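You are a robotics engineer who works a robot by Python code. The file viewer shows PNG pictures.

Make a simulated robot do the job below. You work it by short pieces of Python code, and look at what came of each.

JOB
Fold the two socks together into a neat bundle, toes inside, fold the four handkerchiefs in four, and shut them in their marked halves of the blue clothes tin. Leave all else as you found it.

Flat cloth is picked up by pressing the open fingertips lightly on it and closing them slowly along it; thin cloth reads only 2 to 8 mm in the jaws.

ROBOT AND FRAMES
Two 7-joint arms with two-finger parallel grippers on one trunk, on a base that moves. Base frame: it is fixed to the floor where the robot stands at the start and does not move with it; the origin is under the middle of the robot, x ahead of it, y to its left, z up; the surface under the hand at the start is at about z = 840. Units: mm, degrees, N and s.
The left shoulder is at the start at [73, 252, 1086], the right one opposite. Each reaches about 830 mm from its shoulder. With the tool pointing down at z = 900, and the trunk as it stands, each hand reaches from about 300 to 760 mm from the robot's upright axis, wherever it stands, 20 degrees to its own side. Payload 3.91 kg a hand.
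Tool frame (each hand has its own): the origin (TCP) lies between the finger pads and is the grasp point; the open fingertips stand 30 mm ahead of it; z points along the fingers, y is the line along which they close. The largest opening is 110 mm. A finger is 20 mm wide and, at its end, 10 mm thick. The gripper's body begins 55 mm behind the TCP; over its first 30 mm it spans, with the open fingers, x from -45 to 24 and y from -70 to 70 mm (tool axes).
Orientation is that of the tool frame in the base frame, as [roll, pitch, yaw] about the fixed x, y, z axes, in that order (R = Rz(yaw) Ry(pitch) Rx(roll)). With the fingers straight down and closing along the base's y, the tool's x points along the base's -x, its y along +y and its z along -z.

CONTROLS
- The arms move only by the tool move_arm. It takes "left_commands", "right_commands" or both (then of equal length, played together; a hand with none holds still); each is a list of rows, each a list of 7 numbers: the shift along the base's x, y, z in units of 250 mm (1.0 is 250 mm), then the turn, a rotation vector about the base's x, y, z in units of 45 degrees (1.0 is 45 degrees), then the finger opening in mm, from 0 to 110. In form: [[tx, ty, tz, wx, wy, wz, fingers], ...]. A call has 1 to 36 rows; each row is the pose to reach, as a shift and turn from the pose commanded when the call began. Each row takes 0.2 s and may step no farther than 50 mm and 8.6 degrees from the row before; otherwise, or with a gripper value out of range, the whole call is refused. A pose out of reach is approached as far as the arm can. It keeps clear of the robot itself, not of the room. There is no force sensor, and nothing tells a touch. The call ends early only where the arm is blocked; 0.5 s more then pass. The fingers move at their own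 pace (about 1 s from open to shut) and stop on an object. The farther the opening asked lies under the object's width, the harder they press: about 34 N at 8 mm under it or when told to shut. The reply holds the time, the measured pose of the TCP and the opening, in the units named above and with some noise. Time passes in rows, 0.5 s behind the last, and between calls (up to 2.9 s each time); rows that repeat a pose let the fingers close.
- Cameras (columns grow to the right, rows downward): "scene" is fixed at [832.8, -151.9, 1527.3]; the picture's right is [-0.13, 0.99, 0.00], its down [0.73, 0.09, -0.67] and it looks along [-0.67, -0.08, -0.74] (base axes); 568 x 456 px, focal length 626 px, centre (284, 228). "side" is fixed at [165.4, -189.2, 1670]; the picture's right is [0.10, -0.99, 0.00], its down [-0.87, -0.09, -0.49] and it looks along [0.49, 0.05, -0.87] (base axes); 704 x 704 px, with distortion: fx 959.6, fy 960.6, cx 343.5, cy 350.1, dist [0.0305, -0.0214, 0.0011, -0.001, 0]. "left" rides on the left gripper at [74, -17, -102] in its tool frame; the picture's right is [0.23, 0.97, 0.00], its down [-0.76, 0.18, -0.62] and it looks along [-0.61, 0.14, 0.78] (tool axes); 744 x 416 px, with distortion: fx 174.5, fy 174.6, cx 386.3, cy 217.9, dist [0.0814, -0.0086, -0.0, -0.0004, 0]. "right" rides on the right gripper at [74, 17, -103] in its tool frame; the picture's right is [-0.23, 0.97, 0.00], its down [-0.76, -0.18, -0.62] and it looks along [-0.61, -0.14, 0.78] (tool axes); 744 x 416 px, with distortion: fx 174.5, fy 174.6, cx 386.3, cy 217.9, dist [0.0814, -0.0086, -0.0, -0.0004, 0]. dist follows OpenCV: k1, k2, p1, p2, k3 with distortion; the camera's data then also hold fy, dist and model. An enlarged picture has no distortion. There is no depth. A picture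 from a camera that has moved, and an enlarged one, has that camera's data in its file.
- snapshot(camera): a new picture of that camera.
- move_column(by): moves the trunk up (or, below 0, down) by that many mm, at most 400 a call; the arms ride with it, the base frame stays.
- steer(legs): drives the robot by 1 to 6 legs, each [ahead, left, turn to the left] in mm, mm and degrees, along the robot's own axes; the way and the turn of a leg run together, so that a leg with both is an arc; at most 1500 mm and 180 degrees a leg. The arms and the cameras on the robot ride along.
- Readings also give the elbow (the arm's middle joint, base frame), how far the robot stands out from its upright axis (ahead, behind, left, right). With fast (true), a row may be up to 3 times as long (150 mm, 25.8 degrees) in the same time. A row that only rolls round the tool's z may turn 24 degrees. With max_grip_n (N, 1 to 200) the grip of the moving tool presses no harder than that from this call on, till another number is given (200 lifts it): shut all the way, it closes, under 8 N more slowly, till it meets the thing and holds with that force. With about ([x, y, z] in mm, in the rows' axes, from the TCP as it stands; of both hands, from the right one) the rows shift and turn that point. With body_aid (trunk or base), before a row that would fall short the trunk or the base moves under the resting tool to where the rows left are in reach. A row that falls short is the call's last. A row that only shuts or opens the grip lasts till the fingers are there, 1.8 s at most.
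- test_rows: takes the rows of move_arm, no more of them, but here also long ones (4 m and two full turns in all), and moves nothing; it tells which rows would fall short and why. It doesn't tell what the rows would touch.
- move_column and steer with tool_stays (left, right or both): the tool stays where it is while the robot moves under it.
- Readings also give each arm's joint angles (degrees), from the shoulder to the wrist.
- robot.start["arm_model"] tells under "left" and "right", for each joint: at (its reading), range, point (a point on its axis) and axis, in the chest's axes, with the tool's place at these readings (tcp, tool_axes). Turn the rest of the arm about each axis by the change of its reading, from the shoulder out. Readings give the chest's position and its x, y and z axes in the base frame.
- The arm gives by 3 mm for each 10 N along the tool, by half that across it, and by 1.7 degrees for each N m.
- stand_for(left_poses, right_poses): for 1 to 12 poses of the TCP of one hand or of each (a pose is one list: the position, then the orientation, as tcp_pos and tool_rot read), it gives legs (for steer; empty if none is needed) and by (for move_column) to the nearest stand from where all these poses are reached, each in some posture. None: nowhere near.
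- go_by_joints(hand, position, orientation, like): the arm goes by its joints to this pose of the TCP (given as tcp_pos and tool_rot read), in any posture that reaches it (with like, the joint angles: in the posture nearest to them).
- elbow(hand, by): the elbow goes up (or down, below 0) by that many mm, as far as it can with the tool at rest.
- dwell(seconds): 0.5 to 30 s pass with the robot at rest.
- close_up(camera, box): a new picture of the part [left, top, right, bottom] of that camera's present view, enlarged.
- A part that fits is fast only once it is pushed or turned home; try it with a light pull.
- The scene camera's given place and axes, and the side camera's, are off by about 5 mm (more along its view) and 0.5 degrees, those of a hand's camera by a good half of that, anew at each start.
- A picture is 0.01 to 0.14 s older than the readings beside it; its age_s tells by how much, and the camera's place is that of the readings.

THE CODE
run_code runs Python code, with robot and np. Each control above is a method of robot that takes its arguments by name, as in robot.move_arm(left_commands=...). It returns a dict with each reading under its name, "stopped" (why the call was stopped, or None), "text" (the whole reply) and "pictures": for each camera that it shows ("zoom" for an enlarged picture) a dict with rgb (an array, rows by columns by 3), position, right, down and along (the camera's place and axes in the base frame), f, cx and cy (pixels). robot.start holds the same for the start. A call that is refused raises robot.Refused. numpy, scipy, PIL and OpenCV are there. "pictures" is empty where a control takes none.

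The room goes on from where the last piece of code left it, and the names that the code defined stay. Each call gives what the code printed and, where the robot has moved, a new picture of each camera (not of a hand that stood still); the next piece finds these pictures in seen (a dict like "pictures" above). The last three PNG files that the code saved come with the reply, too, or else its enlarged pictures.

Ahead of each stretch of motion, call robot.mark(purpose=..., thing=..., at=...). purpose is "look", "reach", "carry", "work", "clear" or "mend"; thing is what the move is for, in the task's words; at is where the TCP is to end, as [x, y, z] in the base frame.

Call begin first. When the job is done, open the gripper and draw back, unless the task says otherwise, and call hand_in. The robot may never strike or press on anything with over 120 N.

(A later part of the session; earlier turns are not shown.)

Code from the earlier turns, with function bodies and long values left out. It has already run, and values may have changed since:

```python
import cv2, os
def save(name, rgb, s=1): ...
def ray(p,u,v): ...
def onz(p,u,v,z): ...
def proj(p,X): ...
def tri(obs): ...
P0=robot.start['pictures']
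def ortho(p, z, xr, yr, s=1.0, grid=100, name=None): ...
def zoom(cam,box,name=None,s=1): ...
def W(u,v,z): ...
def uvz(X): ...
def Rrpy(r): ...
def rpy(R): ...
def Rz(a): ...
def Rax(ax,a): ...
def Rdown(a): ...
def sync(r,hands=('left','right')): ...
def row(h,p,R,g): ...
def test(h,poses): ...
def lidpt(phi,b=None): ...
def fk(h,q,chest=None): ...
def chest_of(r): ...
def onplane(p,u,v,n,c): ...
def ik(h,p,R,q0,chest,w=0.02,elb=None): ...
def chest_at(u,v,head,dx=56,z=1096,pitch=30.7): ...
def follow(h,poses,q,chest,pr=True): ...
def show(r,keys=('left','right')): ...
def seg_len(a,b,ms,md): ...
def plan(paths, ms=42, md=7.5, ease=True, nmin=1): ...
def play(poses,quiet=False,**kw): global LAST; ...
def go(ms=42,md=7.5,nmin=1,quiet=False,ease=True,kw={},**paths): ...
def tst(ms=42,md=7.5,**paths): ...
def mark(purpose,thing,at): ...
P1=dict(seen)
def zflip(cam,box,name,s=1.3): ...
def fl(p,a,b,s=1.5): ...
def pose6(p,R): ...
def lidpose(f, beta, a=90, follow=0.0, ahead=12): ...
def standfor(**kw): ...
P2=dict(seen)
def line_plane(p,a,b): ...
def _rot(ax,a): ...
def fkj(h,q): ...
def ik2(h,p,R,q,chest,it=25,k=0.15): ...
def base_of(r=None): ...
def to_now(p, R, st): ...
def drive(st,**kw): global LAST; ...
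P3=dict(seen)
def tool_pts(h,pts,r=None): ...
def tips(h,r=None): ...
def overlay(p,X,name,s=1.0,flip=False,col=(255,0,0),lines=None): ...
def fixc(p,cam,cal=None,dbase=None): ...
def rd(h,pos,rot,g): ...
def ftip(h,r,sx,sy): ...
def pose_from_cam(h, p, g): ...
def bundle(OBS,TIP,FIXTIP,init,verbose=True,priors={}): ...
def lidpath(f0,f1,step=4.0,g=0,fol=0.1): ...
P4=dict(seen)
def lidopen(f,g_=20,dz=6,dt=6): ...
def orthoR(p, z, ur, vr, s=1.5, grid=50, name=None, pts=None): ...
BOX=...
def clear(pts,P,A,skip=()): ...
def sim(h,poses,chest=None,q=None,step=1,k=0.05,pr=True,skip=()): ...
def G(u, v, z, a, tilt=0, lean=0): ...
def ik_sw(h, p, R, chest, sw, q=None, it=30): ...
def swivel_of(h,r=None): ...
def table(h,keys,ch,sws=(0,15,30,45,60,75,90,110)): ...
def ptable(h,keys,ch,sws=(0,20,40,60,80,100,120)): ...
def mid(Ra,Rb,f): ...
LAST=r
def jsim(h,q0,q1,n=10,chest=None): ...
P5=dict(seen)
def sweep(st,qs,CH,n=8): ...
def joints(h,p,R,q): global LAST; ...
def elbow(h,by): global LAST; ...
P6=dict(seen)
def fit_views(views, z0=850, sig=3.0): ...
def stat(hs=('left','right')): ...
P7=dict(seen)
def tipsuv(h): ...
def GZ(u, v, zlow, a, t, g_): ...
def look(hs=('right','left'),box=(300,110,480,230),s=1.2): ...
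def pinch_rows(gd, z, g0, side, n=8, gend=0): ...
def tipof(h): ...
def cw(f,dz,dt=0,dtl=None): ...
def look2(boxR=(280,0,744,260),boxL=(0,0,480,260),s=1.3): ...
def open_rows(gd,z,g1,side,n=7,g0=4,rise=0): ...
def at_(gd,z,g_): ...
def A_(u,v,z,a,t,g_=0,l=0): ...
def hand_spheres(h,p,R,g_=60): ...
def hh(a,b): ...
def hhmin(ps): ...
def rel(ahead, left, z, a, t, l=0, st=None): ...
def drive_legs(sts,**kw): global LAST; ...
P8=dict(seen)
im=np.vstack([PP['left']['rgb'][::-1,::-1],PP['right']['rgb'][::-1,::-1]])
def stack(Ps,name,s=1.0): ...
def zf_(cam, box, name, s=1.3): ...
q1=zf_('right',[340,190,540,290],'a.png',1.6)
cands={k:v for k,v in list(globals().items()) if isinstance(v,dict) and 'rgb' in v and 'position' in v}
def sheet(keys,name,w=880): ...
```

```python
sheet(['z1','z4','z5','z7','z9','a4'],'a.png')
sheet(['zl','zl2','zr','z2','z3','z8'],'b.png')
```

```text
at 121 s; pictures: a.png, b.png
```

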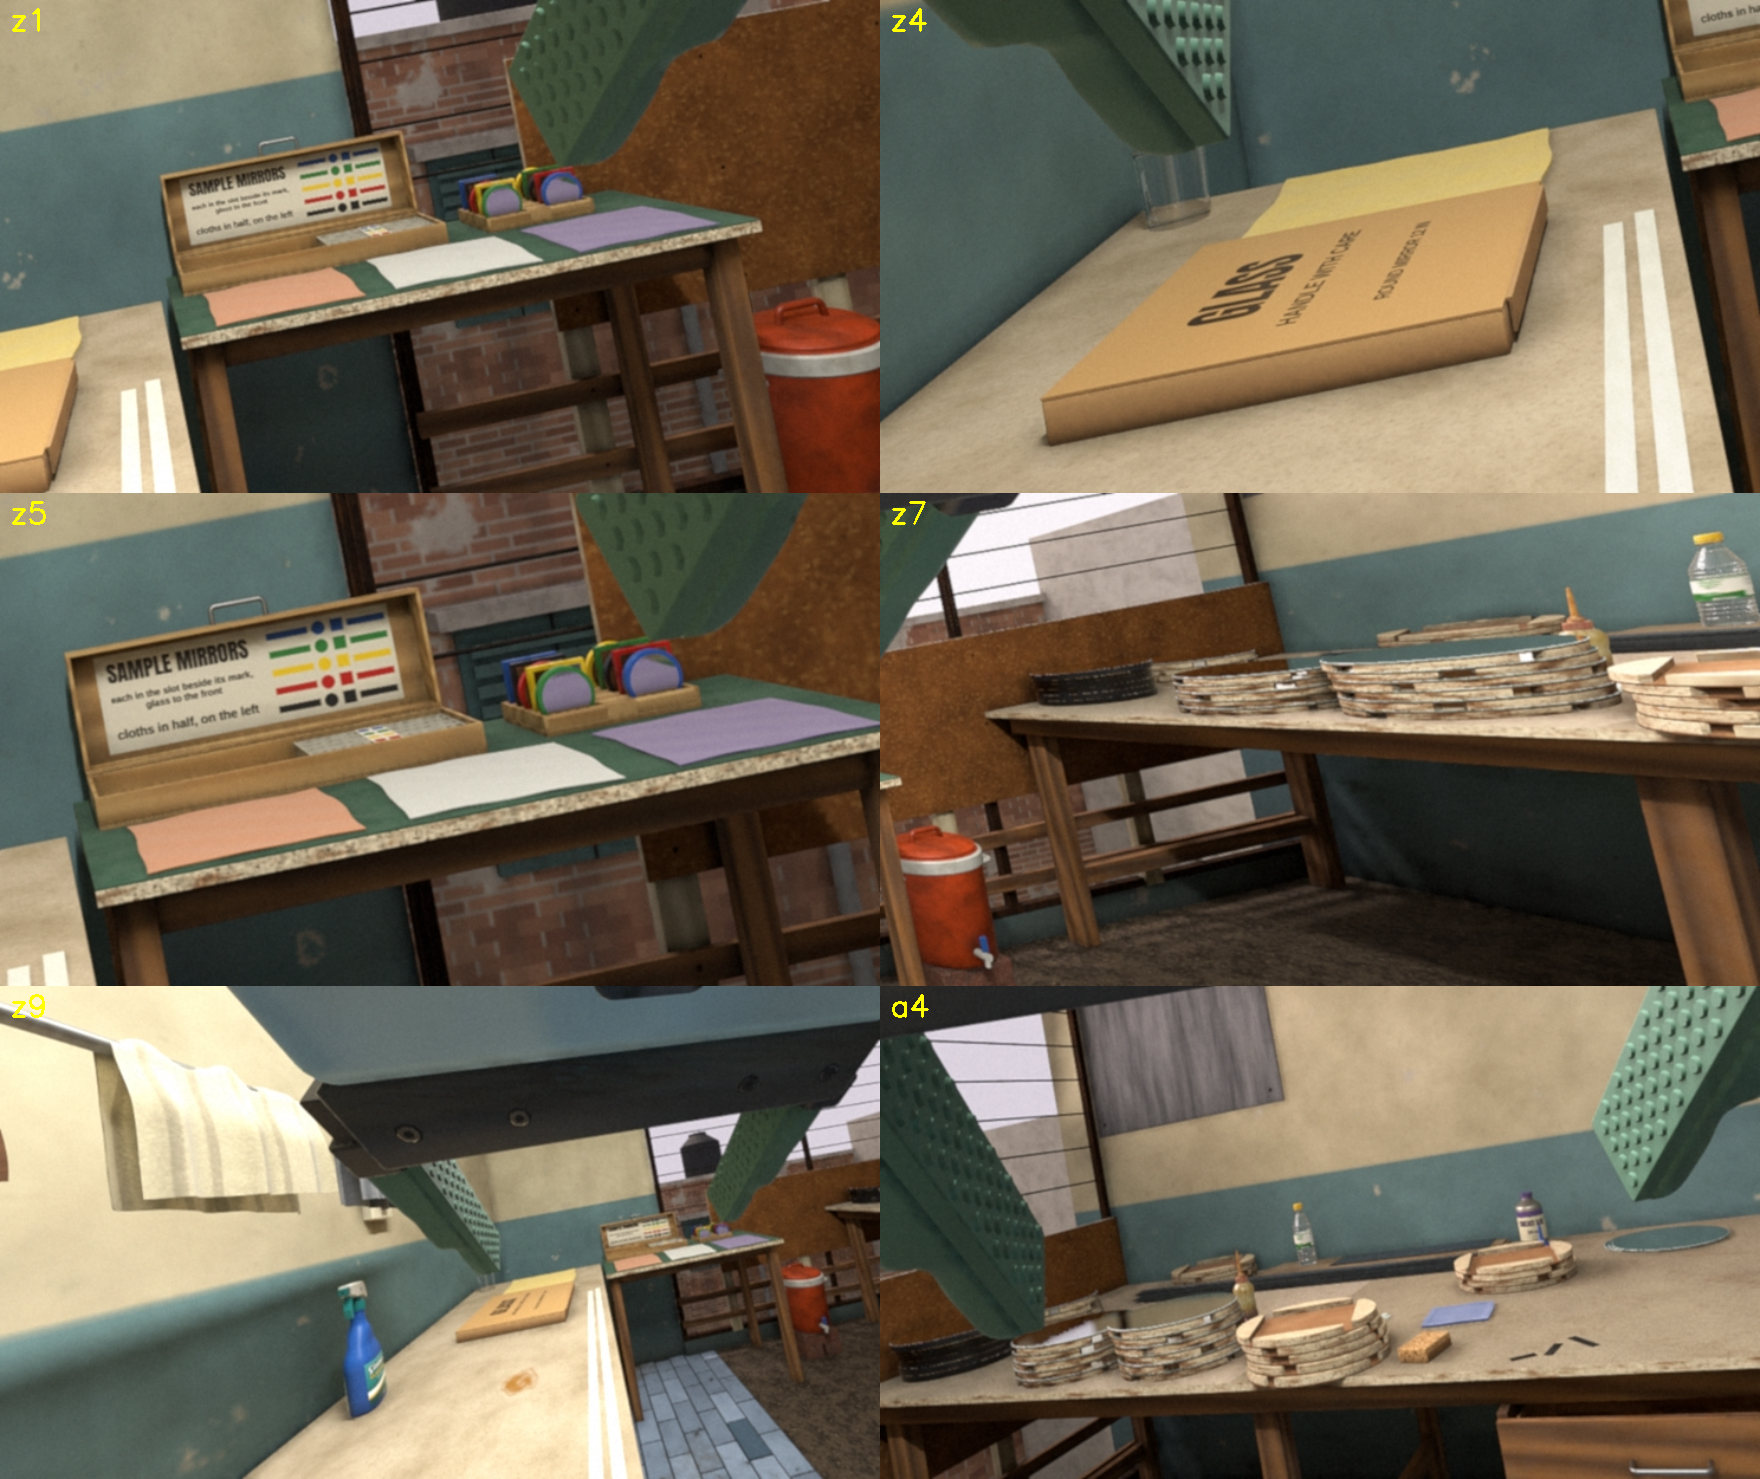

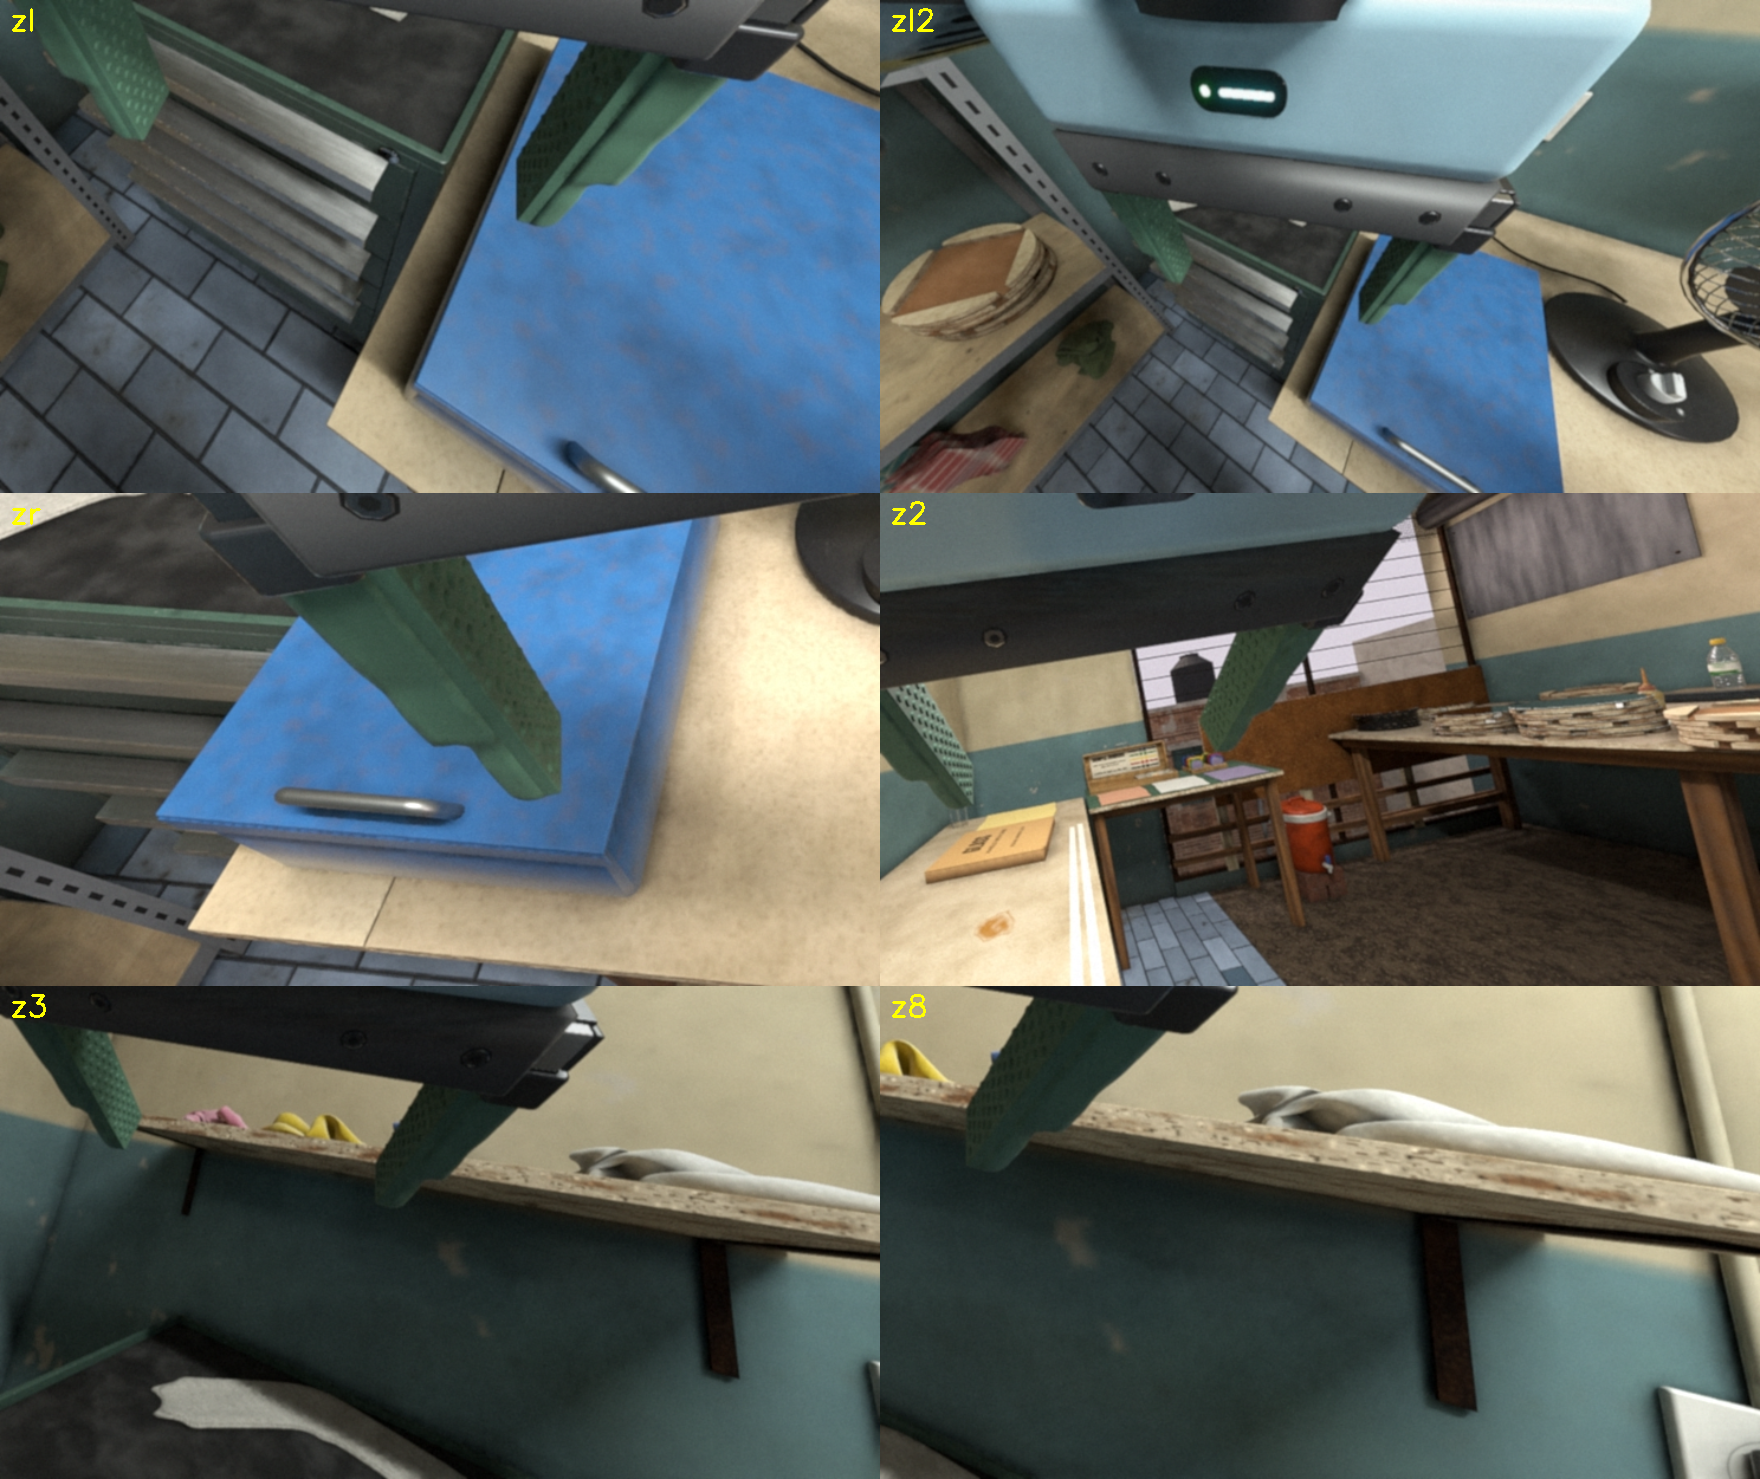

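```python
print(BOX)
show(LAST)
```

```text
{'rack': ([-450, 655, 0], [495, 1000, 1900]), 'wshelf': ([808, -85, 1160], [1045, 830, 1230]), 'tin': ([412, -198, 840], [735, 25, 930]), 'table': ([378, -2500, 700], [1045, 55, 840]), 'cab': ([555, 60, 0], [1045, 690, 858]), 'fan': ([655, -520, 840], [800, -235, 1240]), 'wall': ([1045, -2500, 0], [1200, 1200, 2500]), 'lid0': ([np.float64(717.0), -200, 930], [np.float64(745.0), 24, 970]), 'lid1': ([np.float64(726.2347276450225), -200, 970], [np.float64(754.2347276450225), 24, 1010]), 'lid2': ([np.float64(735.4694552900451), -200, 1010], [np.float64(763.4694552900451), 24, 1050]), 'lid3': ([np.float64(744.7041829350676), -200, 1050], [np.float64(772.7041829350676), 24, 1090]), 'lid4': ([np.float64(753.9389105800901), -200, 1090], [np.float64(781.9389105800901), 24, 1130]), 'lid5': ([np.float64(763.1736382251127), -200, 1130], [np.float64(791.1736382251127), 24, 1170]), 'lid6': ([np.float64(772.4083658701352), -200, 1170], [np.float64(800.4083658701352), 24, 1210]), 'lid7': ([np.float64(781.6430935151577), -200, 1210], [np.float64(844.6430935151577), 24, 1250])}
t 120.9 stopped None base [-217.1, -13.7, 95.3] chest [-213.9, -29.2, 1261.2] travel [-513.0, 2.0] out [540.0, 280.0, 320.0, 530.0]
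left uvz [-590.3  288.8 1228.4] cmd [-590.3  288.8 1228.4] rot [179.8, 63.9, -64.8] g 60.0 elb [-455.   59. 1023.] q [  46.  -12.  -13.  125.  -35. -103.    8.]
right uvz [-210.6  431.3 1227. ] cmd [-210.6  431.3 1227. ] rot [180.0, 66.3, -96.5] g 60.2 elb [ 111.  347. 1229.] q [  89.   43.  -71.  132.   25. -105.   81.]
at 121 s; pictures: none, as the robot has not moved
```

```python
pR=rel(470,-170,1090,-12,22); pL=rel(330,450,1480,75,52)
ps=plan({'left':[(*pL,60)],'right':[(*pR,60)]})
print(len(ps['left']))
sim('left',ps['left'],step=4); sim('right',ps['right'],step=4)
```

```text
11
[-598.  275. 1243.] e 0.0 mg 8 body 152 (372, 'rack', 'hand') q [  48.  -12.  -12.  126.  -37. -107.    7.] elb [-458.   69. 1034.]
[-651.  178. 1351.] e 0.0 mg 1 body 162 (445, 'rack', 'hand') q [  71.  -22.    3.  123.  -69. -114.  -13.] elb [-437.  139. 1149.]
[-704.   81. 1459.] e 0.0 mg 5 body 160 (436, 'rack', 'ua') q [  96.  -18.   16.  109.  -92. -110.  -20.] elb [-472.  154. 1282.]
[-723.   46. 1498.] e 0.0 mg 7 body 172 (447, 'rack', 'ua') q [ 105.  -15.   20.  101.  -99. -108.  -18.] elb [-488.  145. 1329.]
left worst (372, 'rack', 'hand', 0) margin 1 err 0.0 body 152
[-212.  430. 1221.] e 0.0 mg 10 body 183 (243, 'rack', 'ua') q [  89.   42.  -71.  131.   28. -105.   82.] elb [ 110.  347. 1229.]
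[-220.  420. 1177.] e 0.0 mg 10 body 209 (240, 'rack', 'ua') q [  89.   40.  -71.  126.   45. -105.   83.] elb [  99.  350. 1228.]
[-228.  410. 1134.] e 0.0 mg 12 body 242 (232, 'rack', 'hand') q [  88.   38.  -71.  117.   60. -103.   83.] elb [  87.  351. 1223.]
[-231.  407. 1118.] e 0.0 mg 13 body 247 (226, 'rack', 'hand') q [  88.   37.  -72.  114.   65. -102.   82.] elb [  82.  352. 1220.]
right worst (226, 'rack', 'hand', 10) margin 10 err 0.0 body 183
at 121 s; pictures: none, as the robot has not moved
```

```python
pR=rel(470,-170,1090,-12,22); pL=rel(350,540,1470,70,52)
ps=plan({'left':[(*pL,60)],'right':[(*pR,60)]})
sim('left',ps['left'],step=0)
mark('look','the four handkerchiefs',pR[0])
r=play(ps)
P9=r['pictures']
im=np.vstack([P9['left']['rgb'][::-1,::-1],P9['right']['rgb'][::-1,::-1]]); save('c.png',im,2)
```

```text
left worst (373, 'rack', 'hand', 0) margin 3 err 0.0 body 152
t 123.9 stopped None base [-217.1, -13.6, 95.3] chest [-213.7, -29.5, 1261.5] travel [-513.0, 2.0] out [480.0, 280.0, 560.0, 500.0]
left uvz [-813.    26.4 1488.6] cmd [-813.1   26.3 1488.5] rot [-179.6, 51.9, -14.3] g 60.0 elb [-536.  130. 1342.] q [ 107.   -8.   30.   98.  -88. -101.  -22.]
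right uvz [-231.   406.8 1117.8] cmd [-231.2  407.  1117.8] rot [-179.9, 22.0, -96.5] g 60.2 elb [  81.  351. 1218.] q [  87.   37.  -71.  114.   65. -102.   82.]
Traceback (most recent call last):
  File "code109", line 7, in <module>
    im=np.vstack([P9['left']['rgb'][::-1,::-1],P9['right']['rgb'][::-1,::-1]]); save('c.png',im,2)
                  ~~^^^^^^^^
KeyError: 'left'
at 124 s; pictures: scene, right, left, side
```

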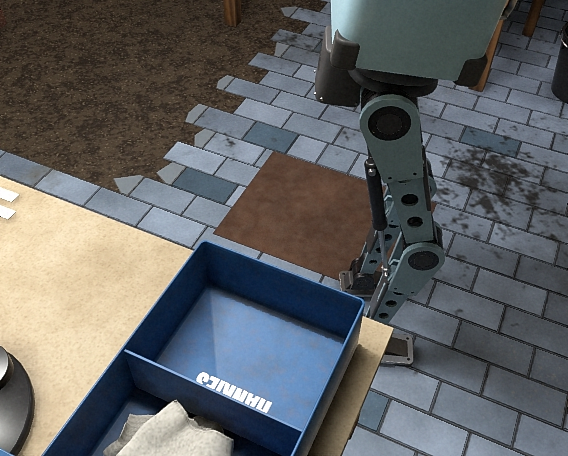

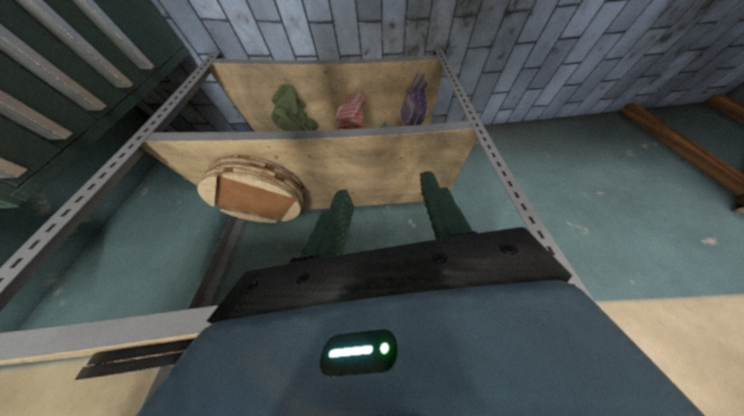

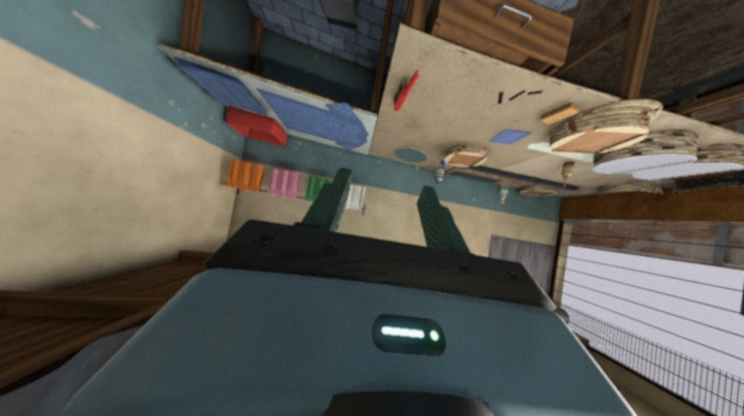

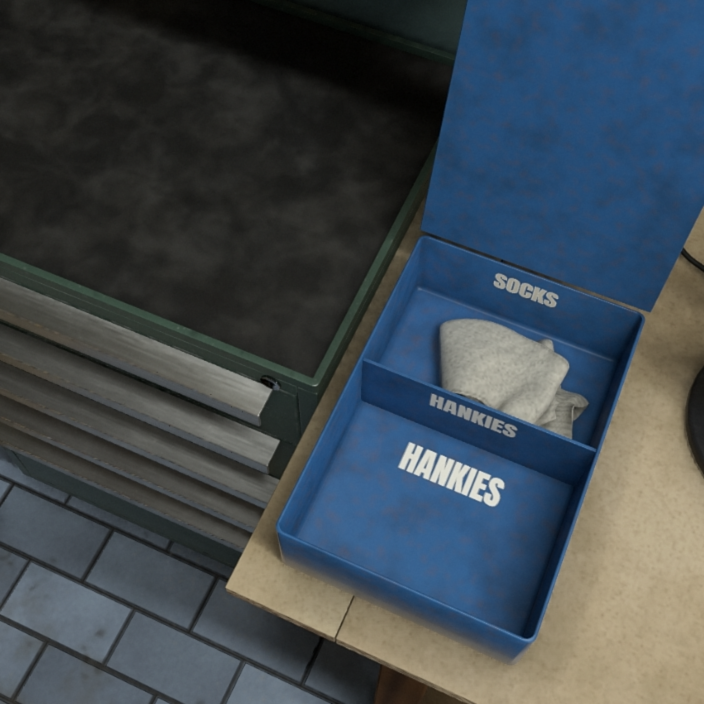

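```python
P9=dict(seen)
q3=zflip('right',[250,50,450,160],'a.png',2)
q4=zflip('left',[470,80,700,210],'b.png',2)
q5=zflip('left',[400,0,620,120],'c.png',2)
```

```text
at 124 s; pictures: a.png, b.png, c.png
```

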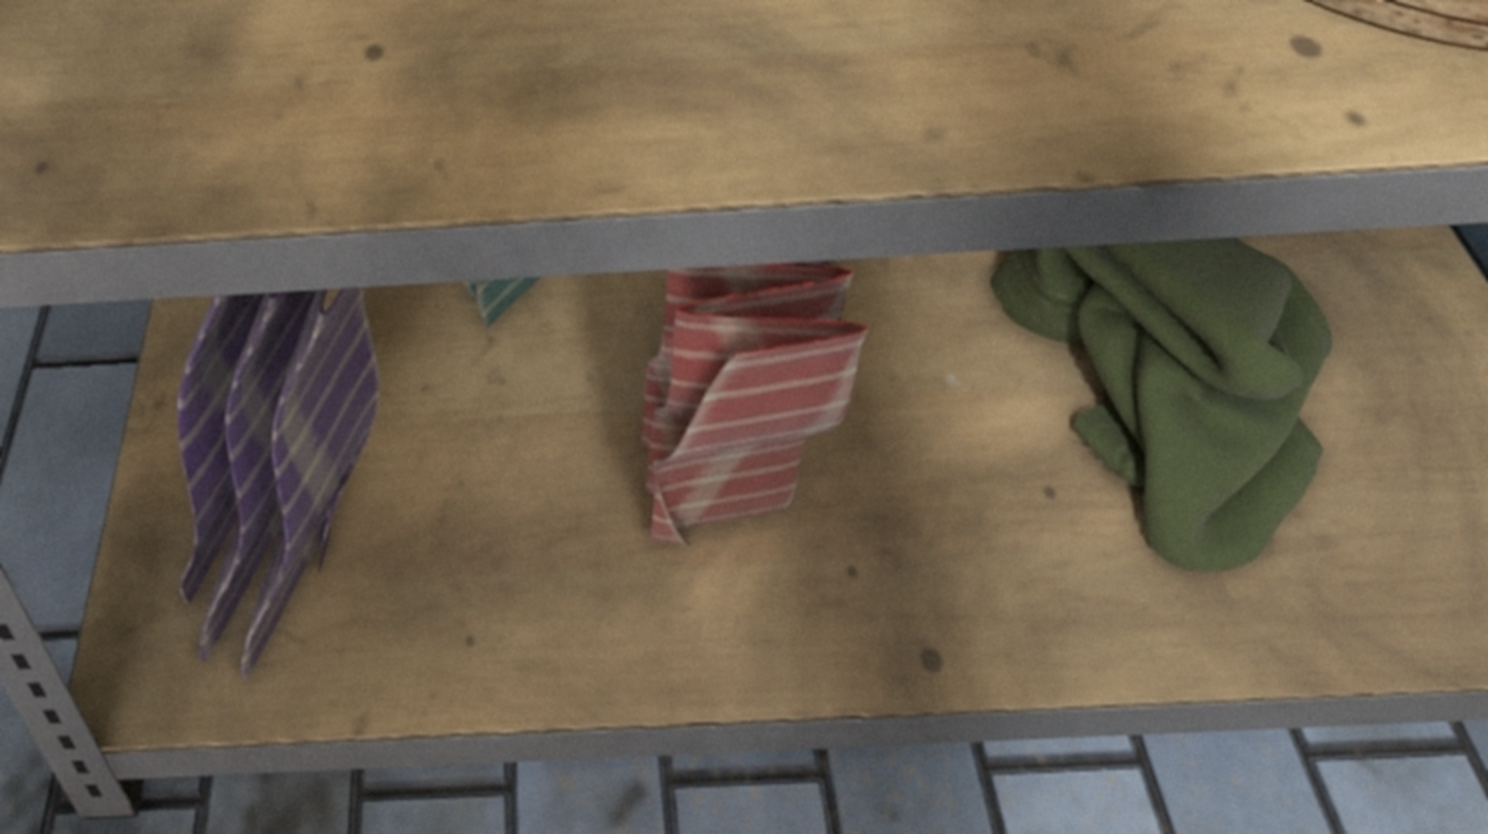

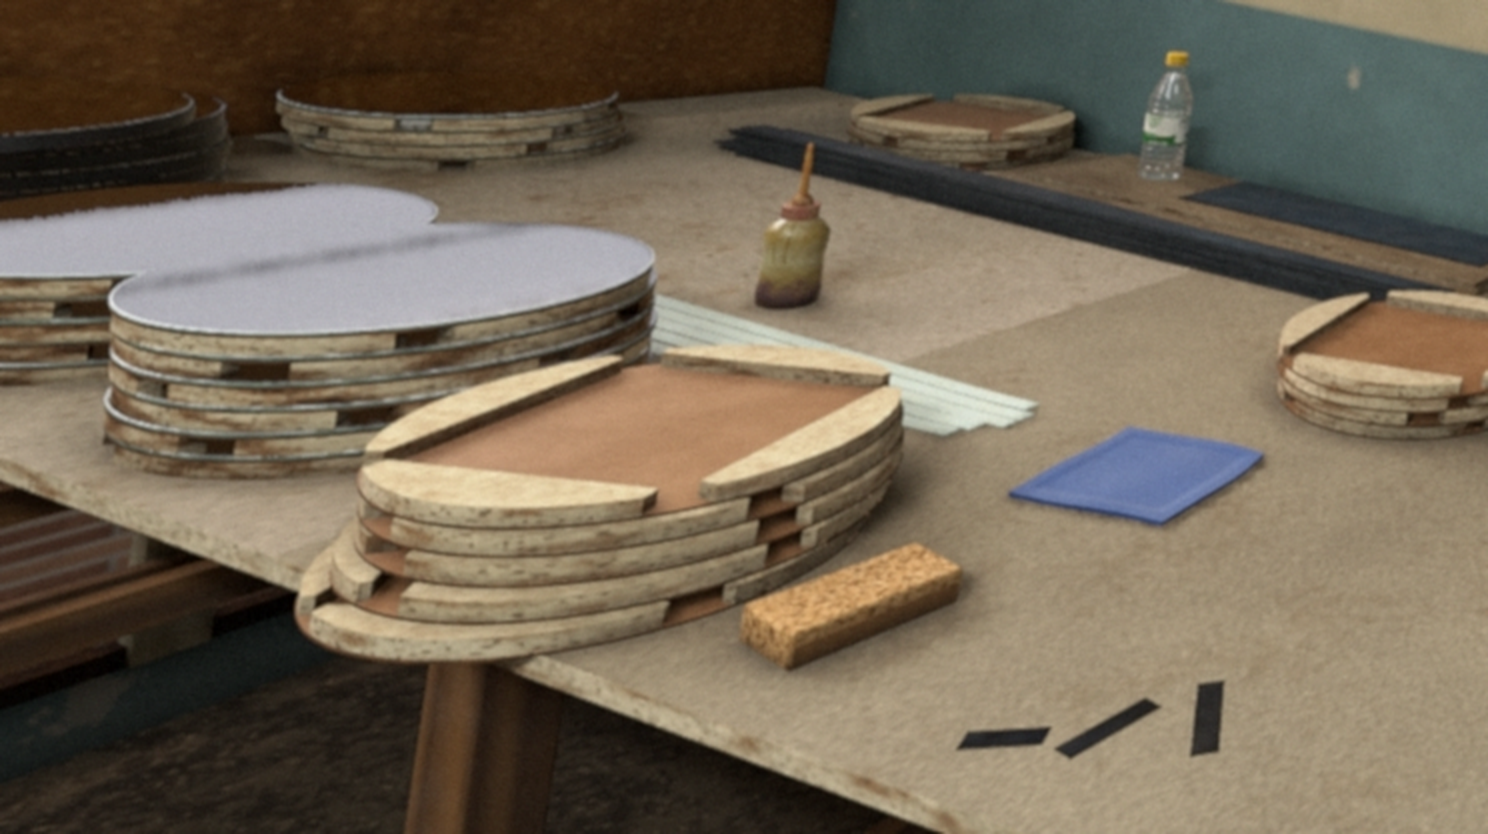

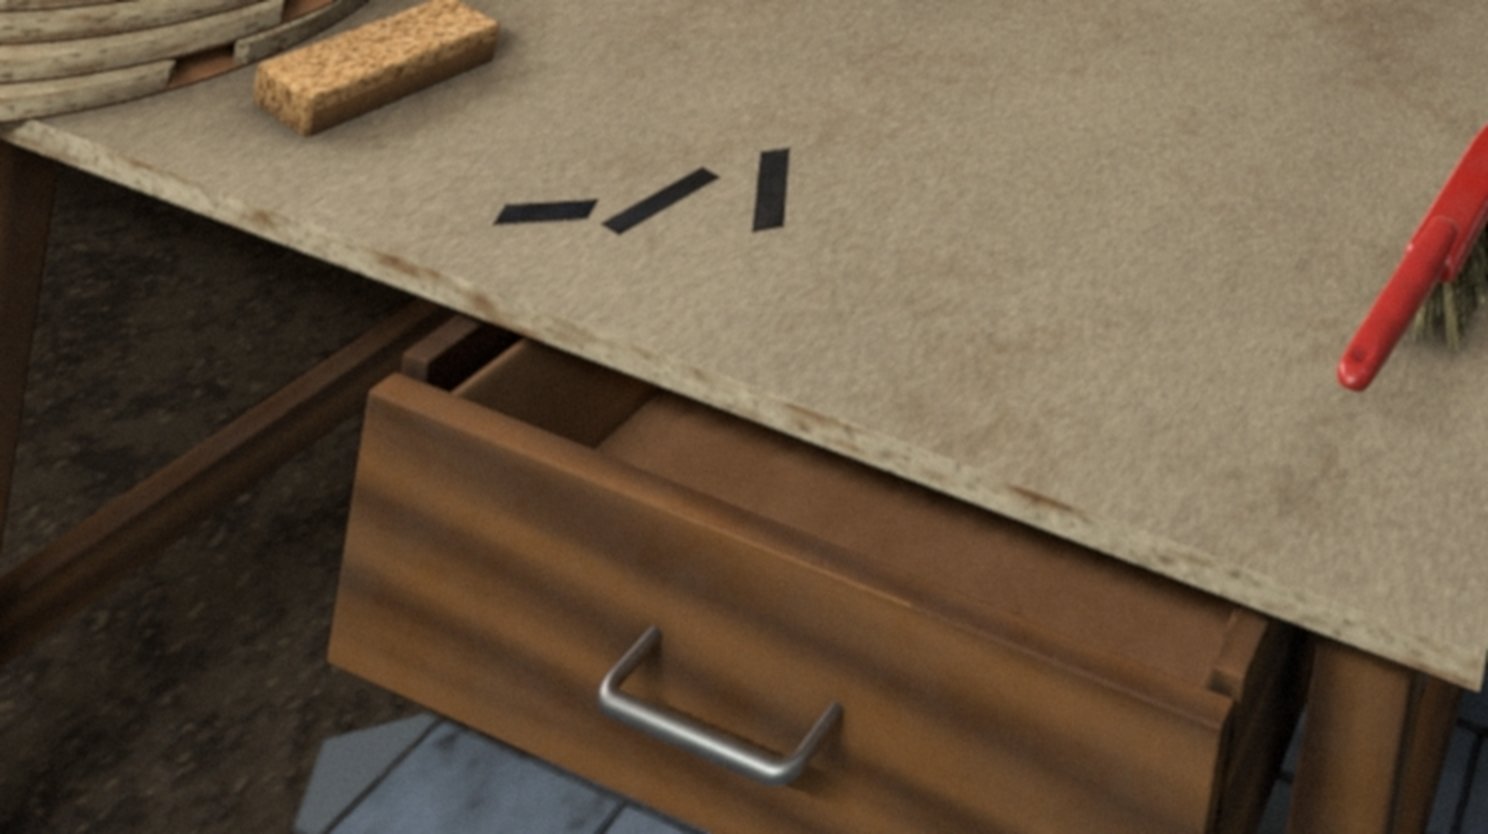

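```python
q6=zflip('left',[160,40,380,165],'a.png',2)
q7=zflip('left',[480,118,550,158],'b.png',1.5)
q8=zflip('left',[560,110,744,215],'c.png',1.5)
```

```text
at 124 s; pictures: a.png, b.png, c.png
```

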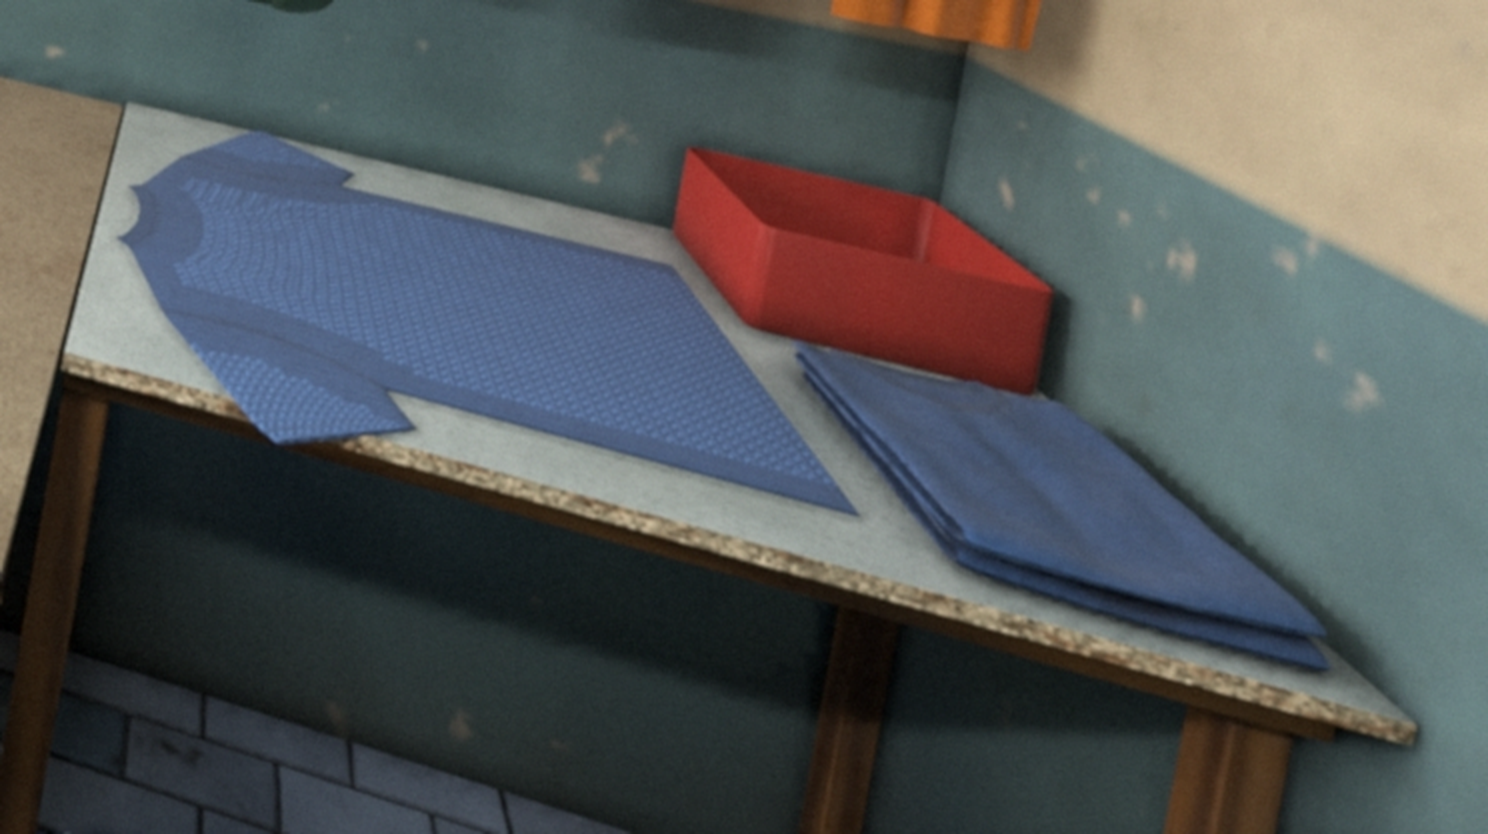

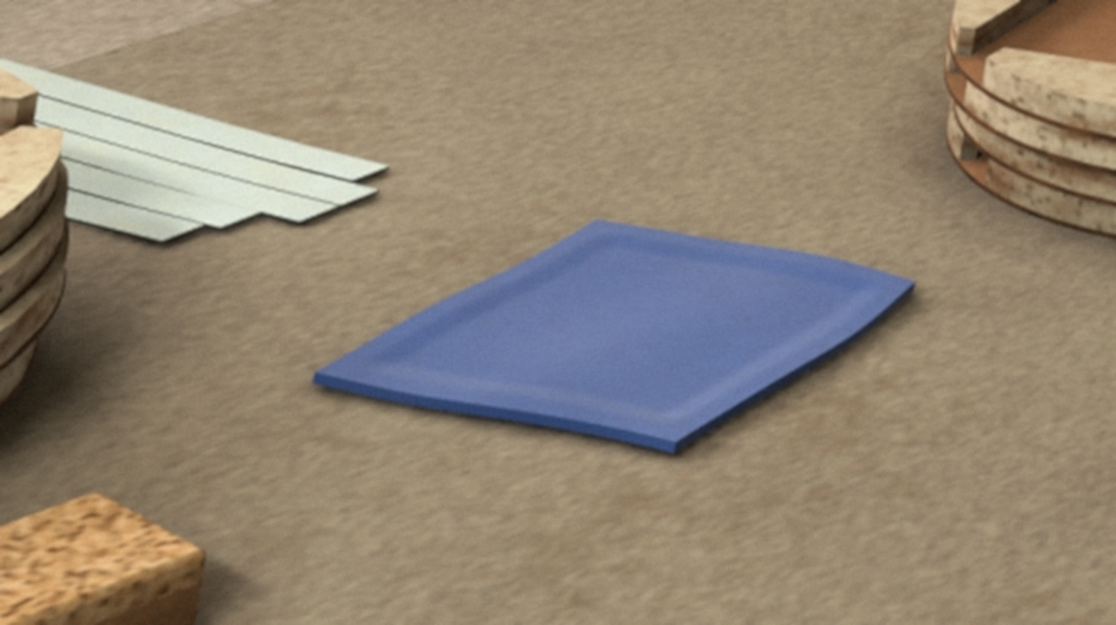

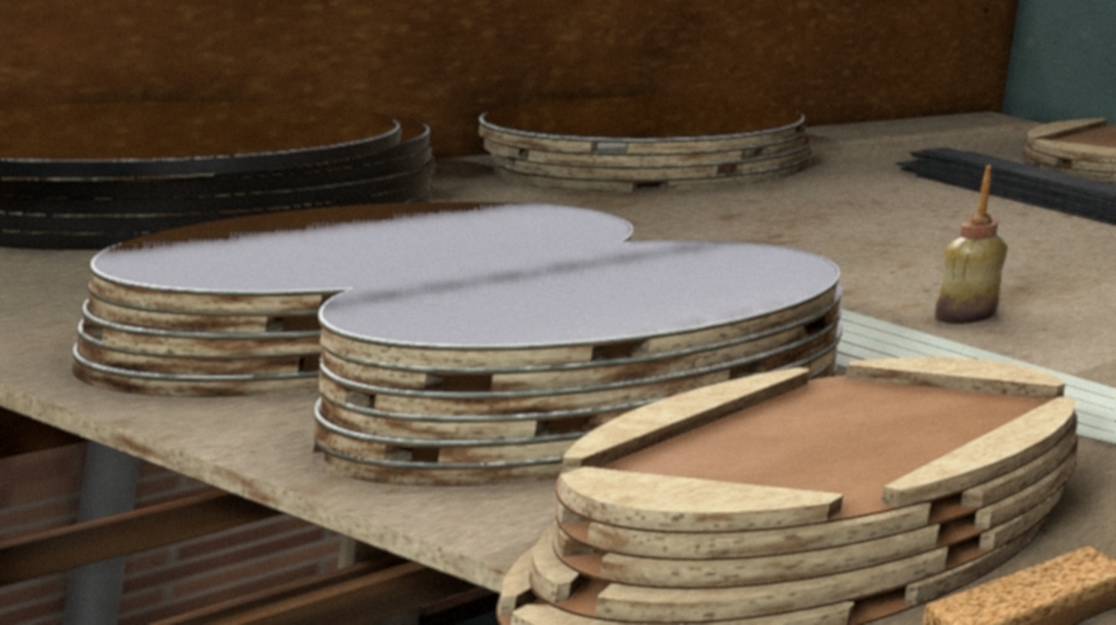

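```python
q9=zflip('left',[215,140,385,236],'a.png',2)
```

```text
at 124 s; pictures: a.png
```

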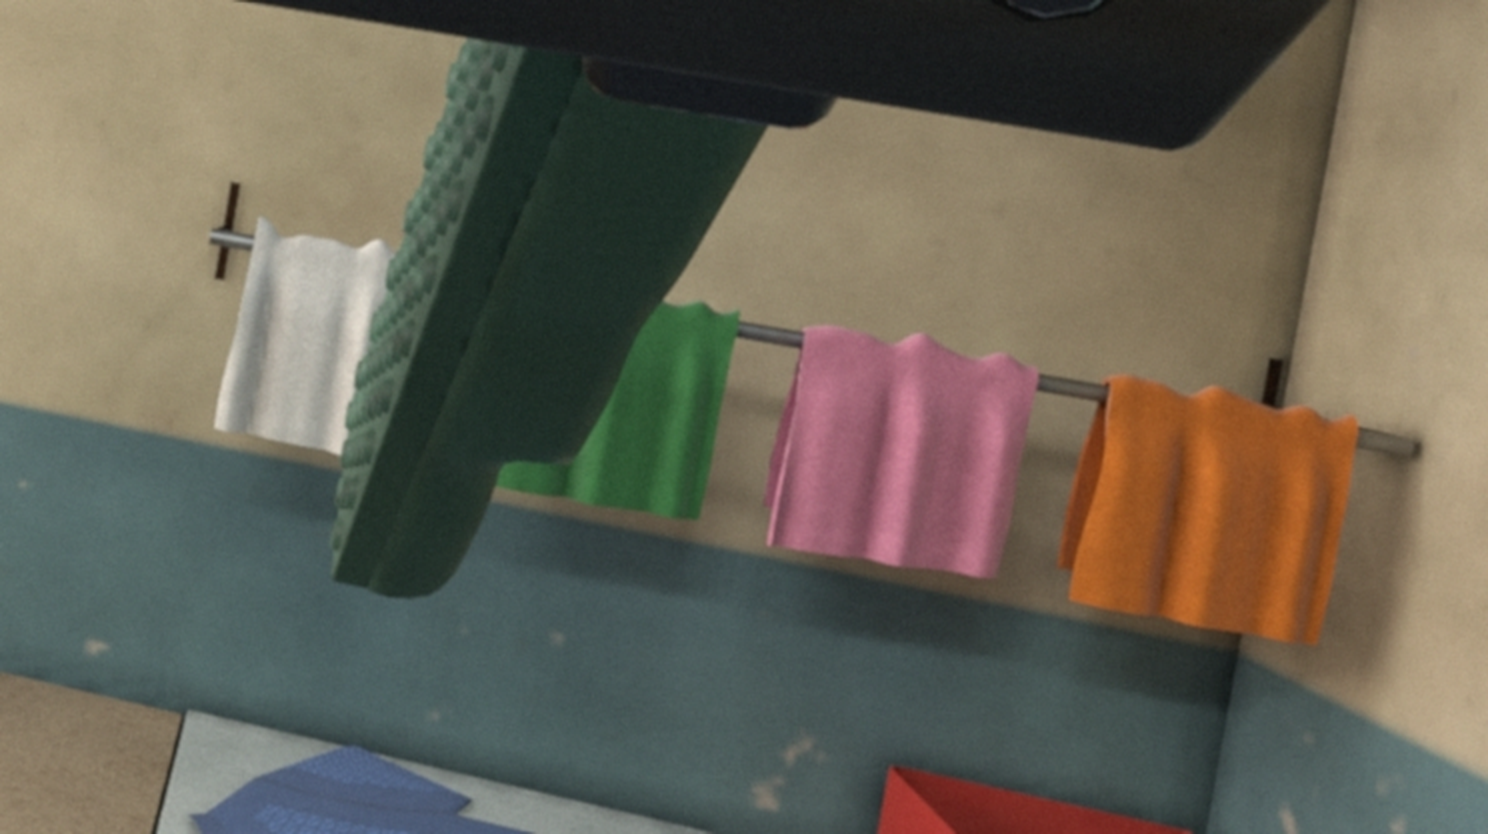

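```python
save('a.png',np.hstack([cv2.resize(P0['scene']['rgb'],(877,704)),P0['side']['rgb']]))
orthoR(fixc(P9['right'],'right'),139,(-500,550),(600,1100),s=1.2,grid=100,name='b.png')
print(robot.start['text'][:3000])
```

```text
time_s: 0.0
left_tcp_pos: [426.3, -55.3, 1128.8]
left_tool_rot: [-180.0, 0.4, -179.9]
left_grip_width: 110.0
left_joint angles: [136.0, -0.7, -66.3, 82.2, 102.8, -114.6, 88.9]
left_elbow: [391.0, 221.1, 1184.9]
right_tcp_pos: [294.1, -406.5, 1135.2]
right_tool_rot: [-179.9, 0.4, 179.6]
right_grip_width: 110.0
right_joint angles: [57.0, 118.1, 5.8, 122.9, 130.4, -101.7, 32.4]
right_elbow: [28.9, -544.0, 1241.9]
trunk travel left (down, up): [-350.0, 164.0]
robot x, y, heading: [-1.0, -1.0, 0.5]
stands out: [480.0, 310.0, 320.0, 620.0]
chest position: [56.3, -0.1, 1096.4]
chest axes: [[0.8595, 0.0, -0.5112], [0.0, 1.0, 0.0], [0.5112, 0.0, 0.8595]]
at 124 s; pictures: a.png, b.png
```

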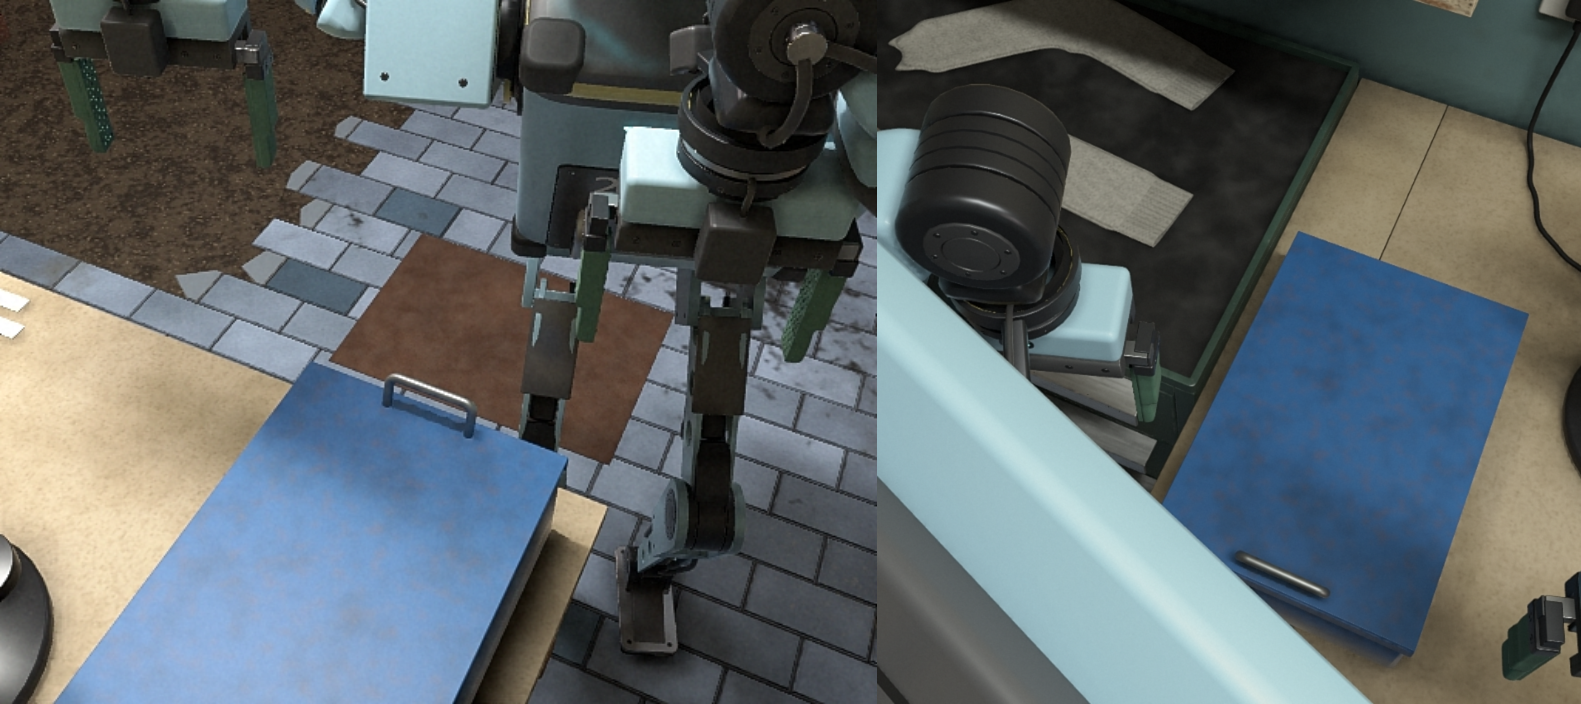

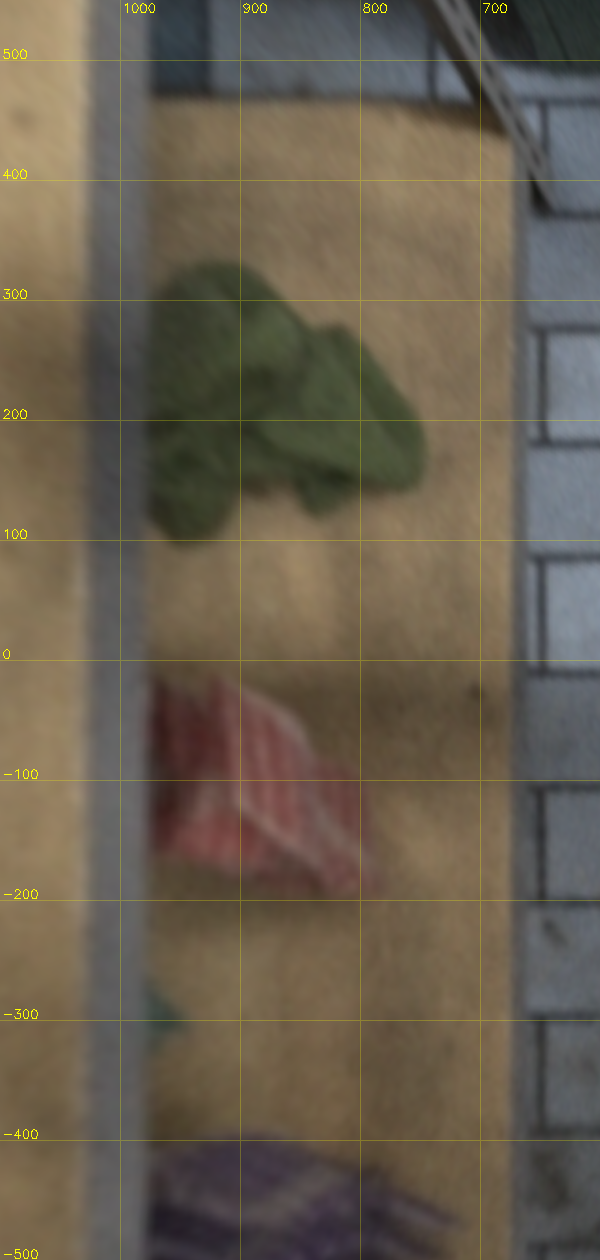

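```python
q10=zflip('right',[0,0,260,230],'a.png',1.6)
q11=zflip('right',[0,120,300,416],'b.png',1.6)
```

```text
at 124 s; pictures: a.png, b.png
```

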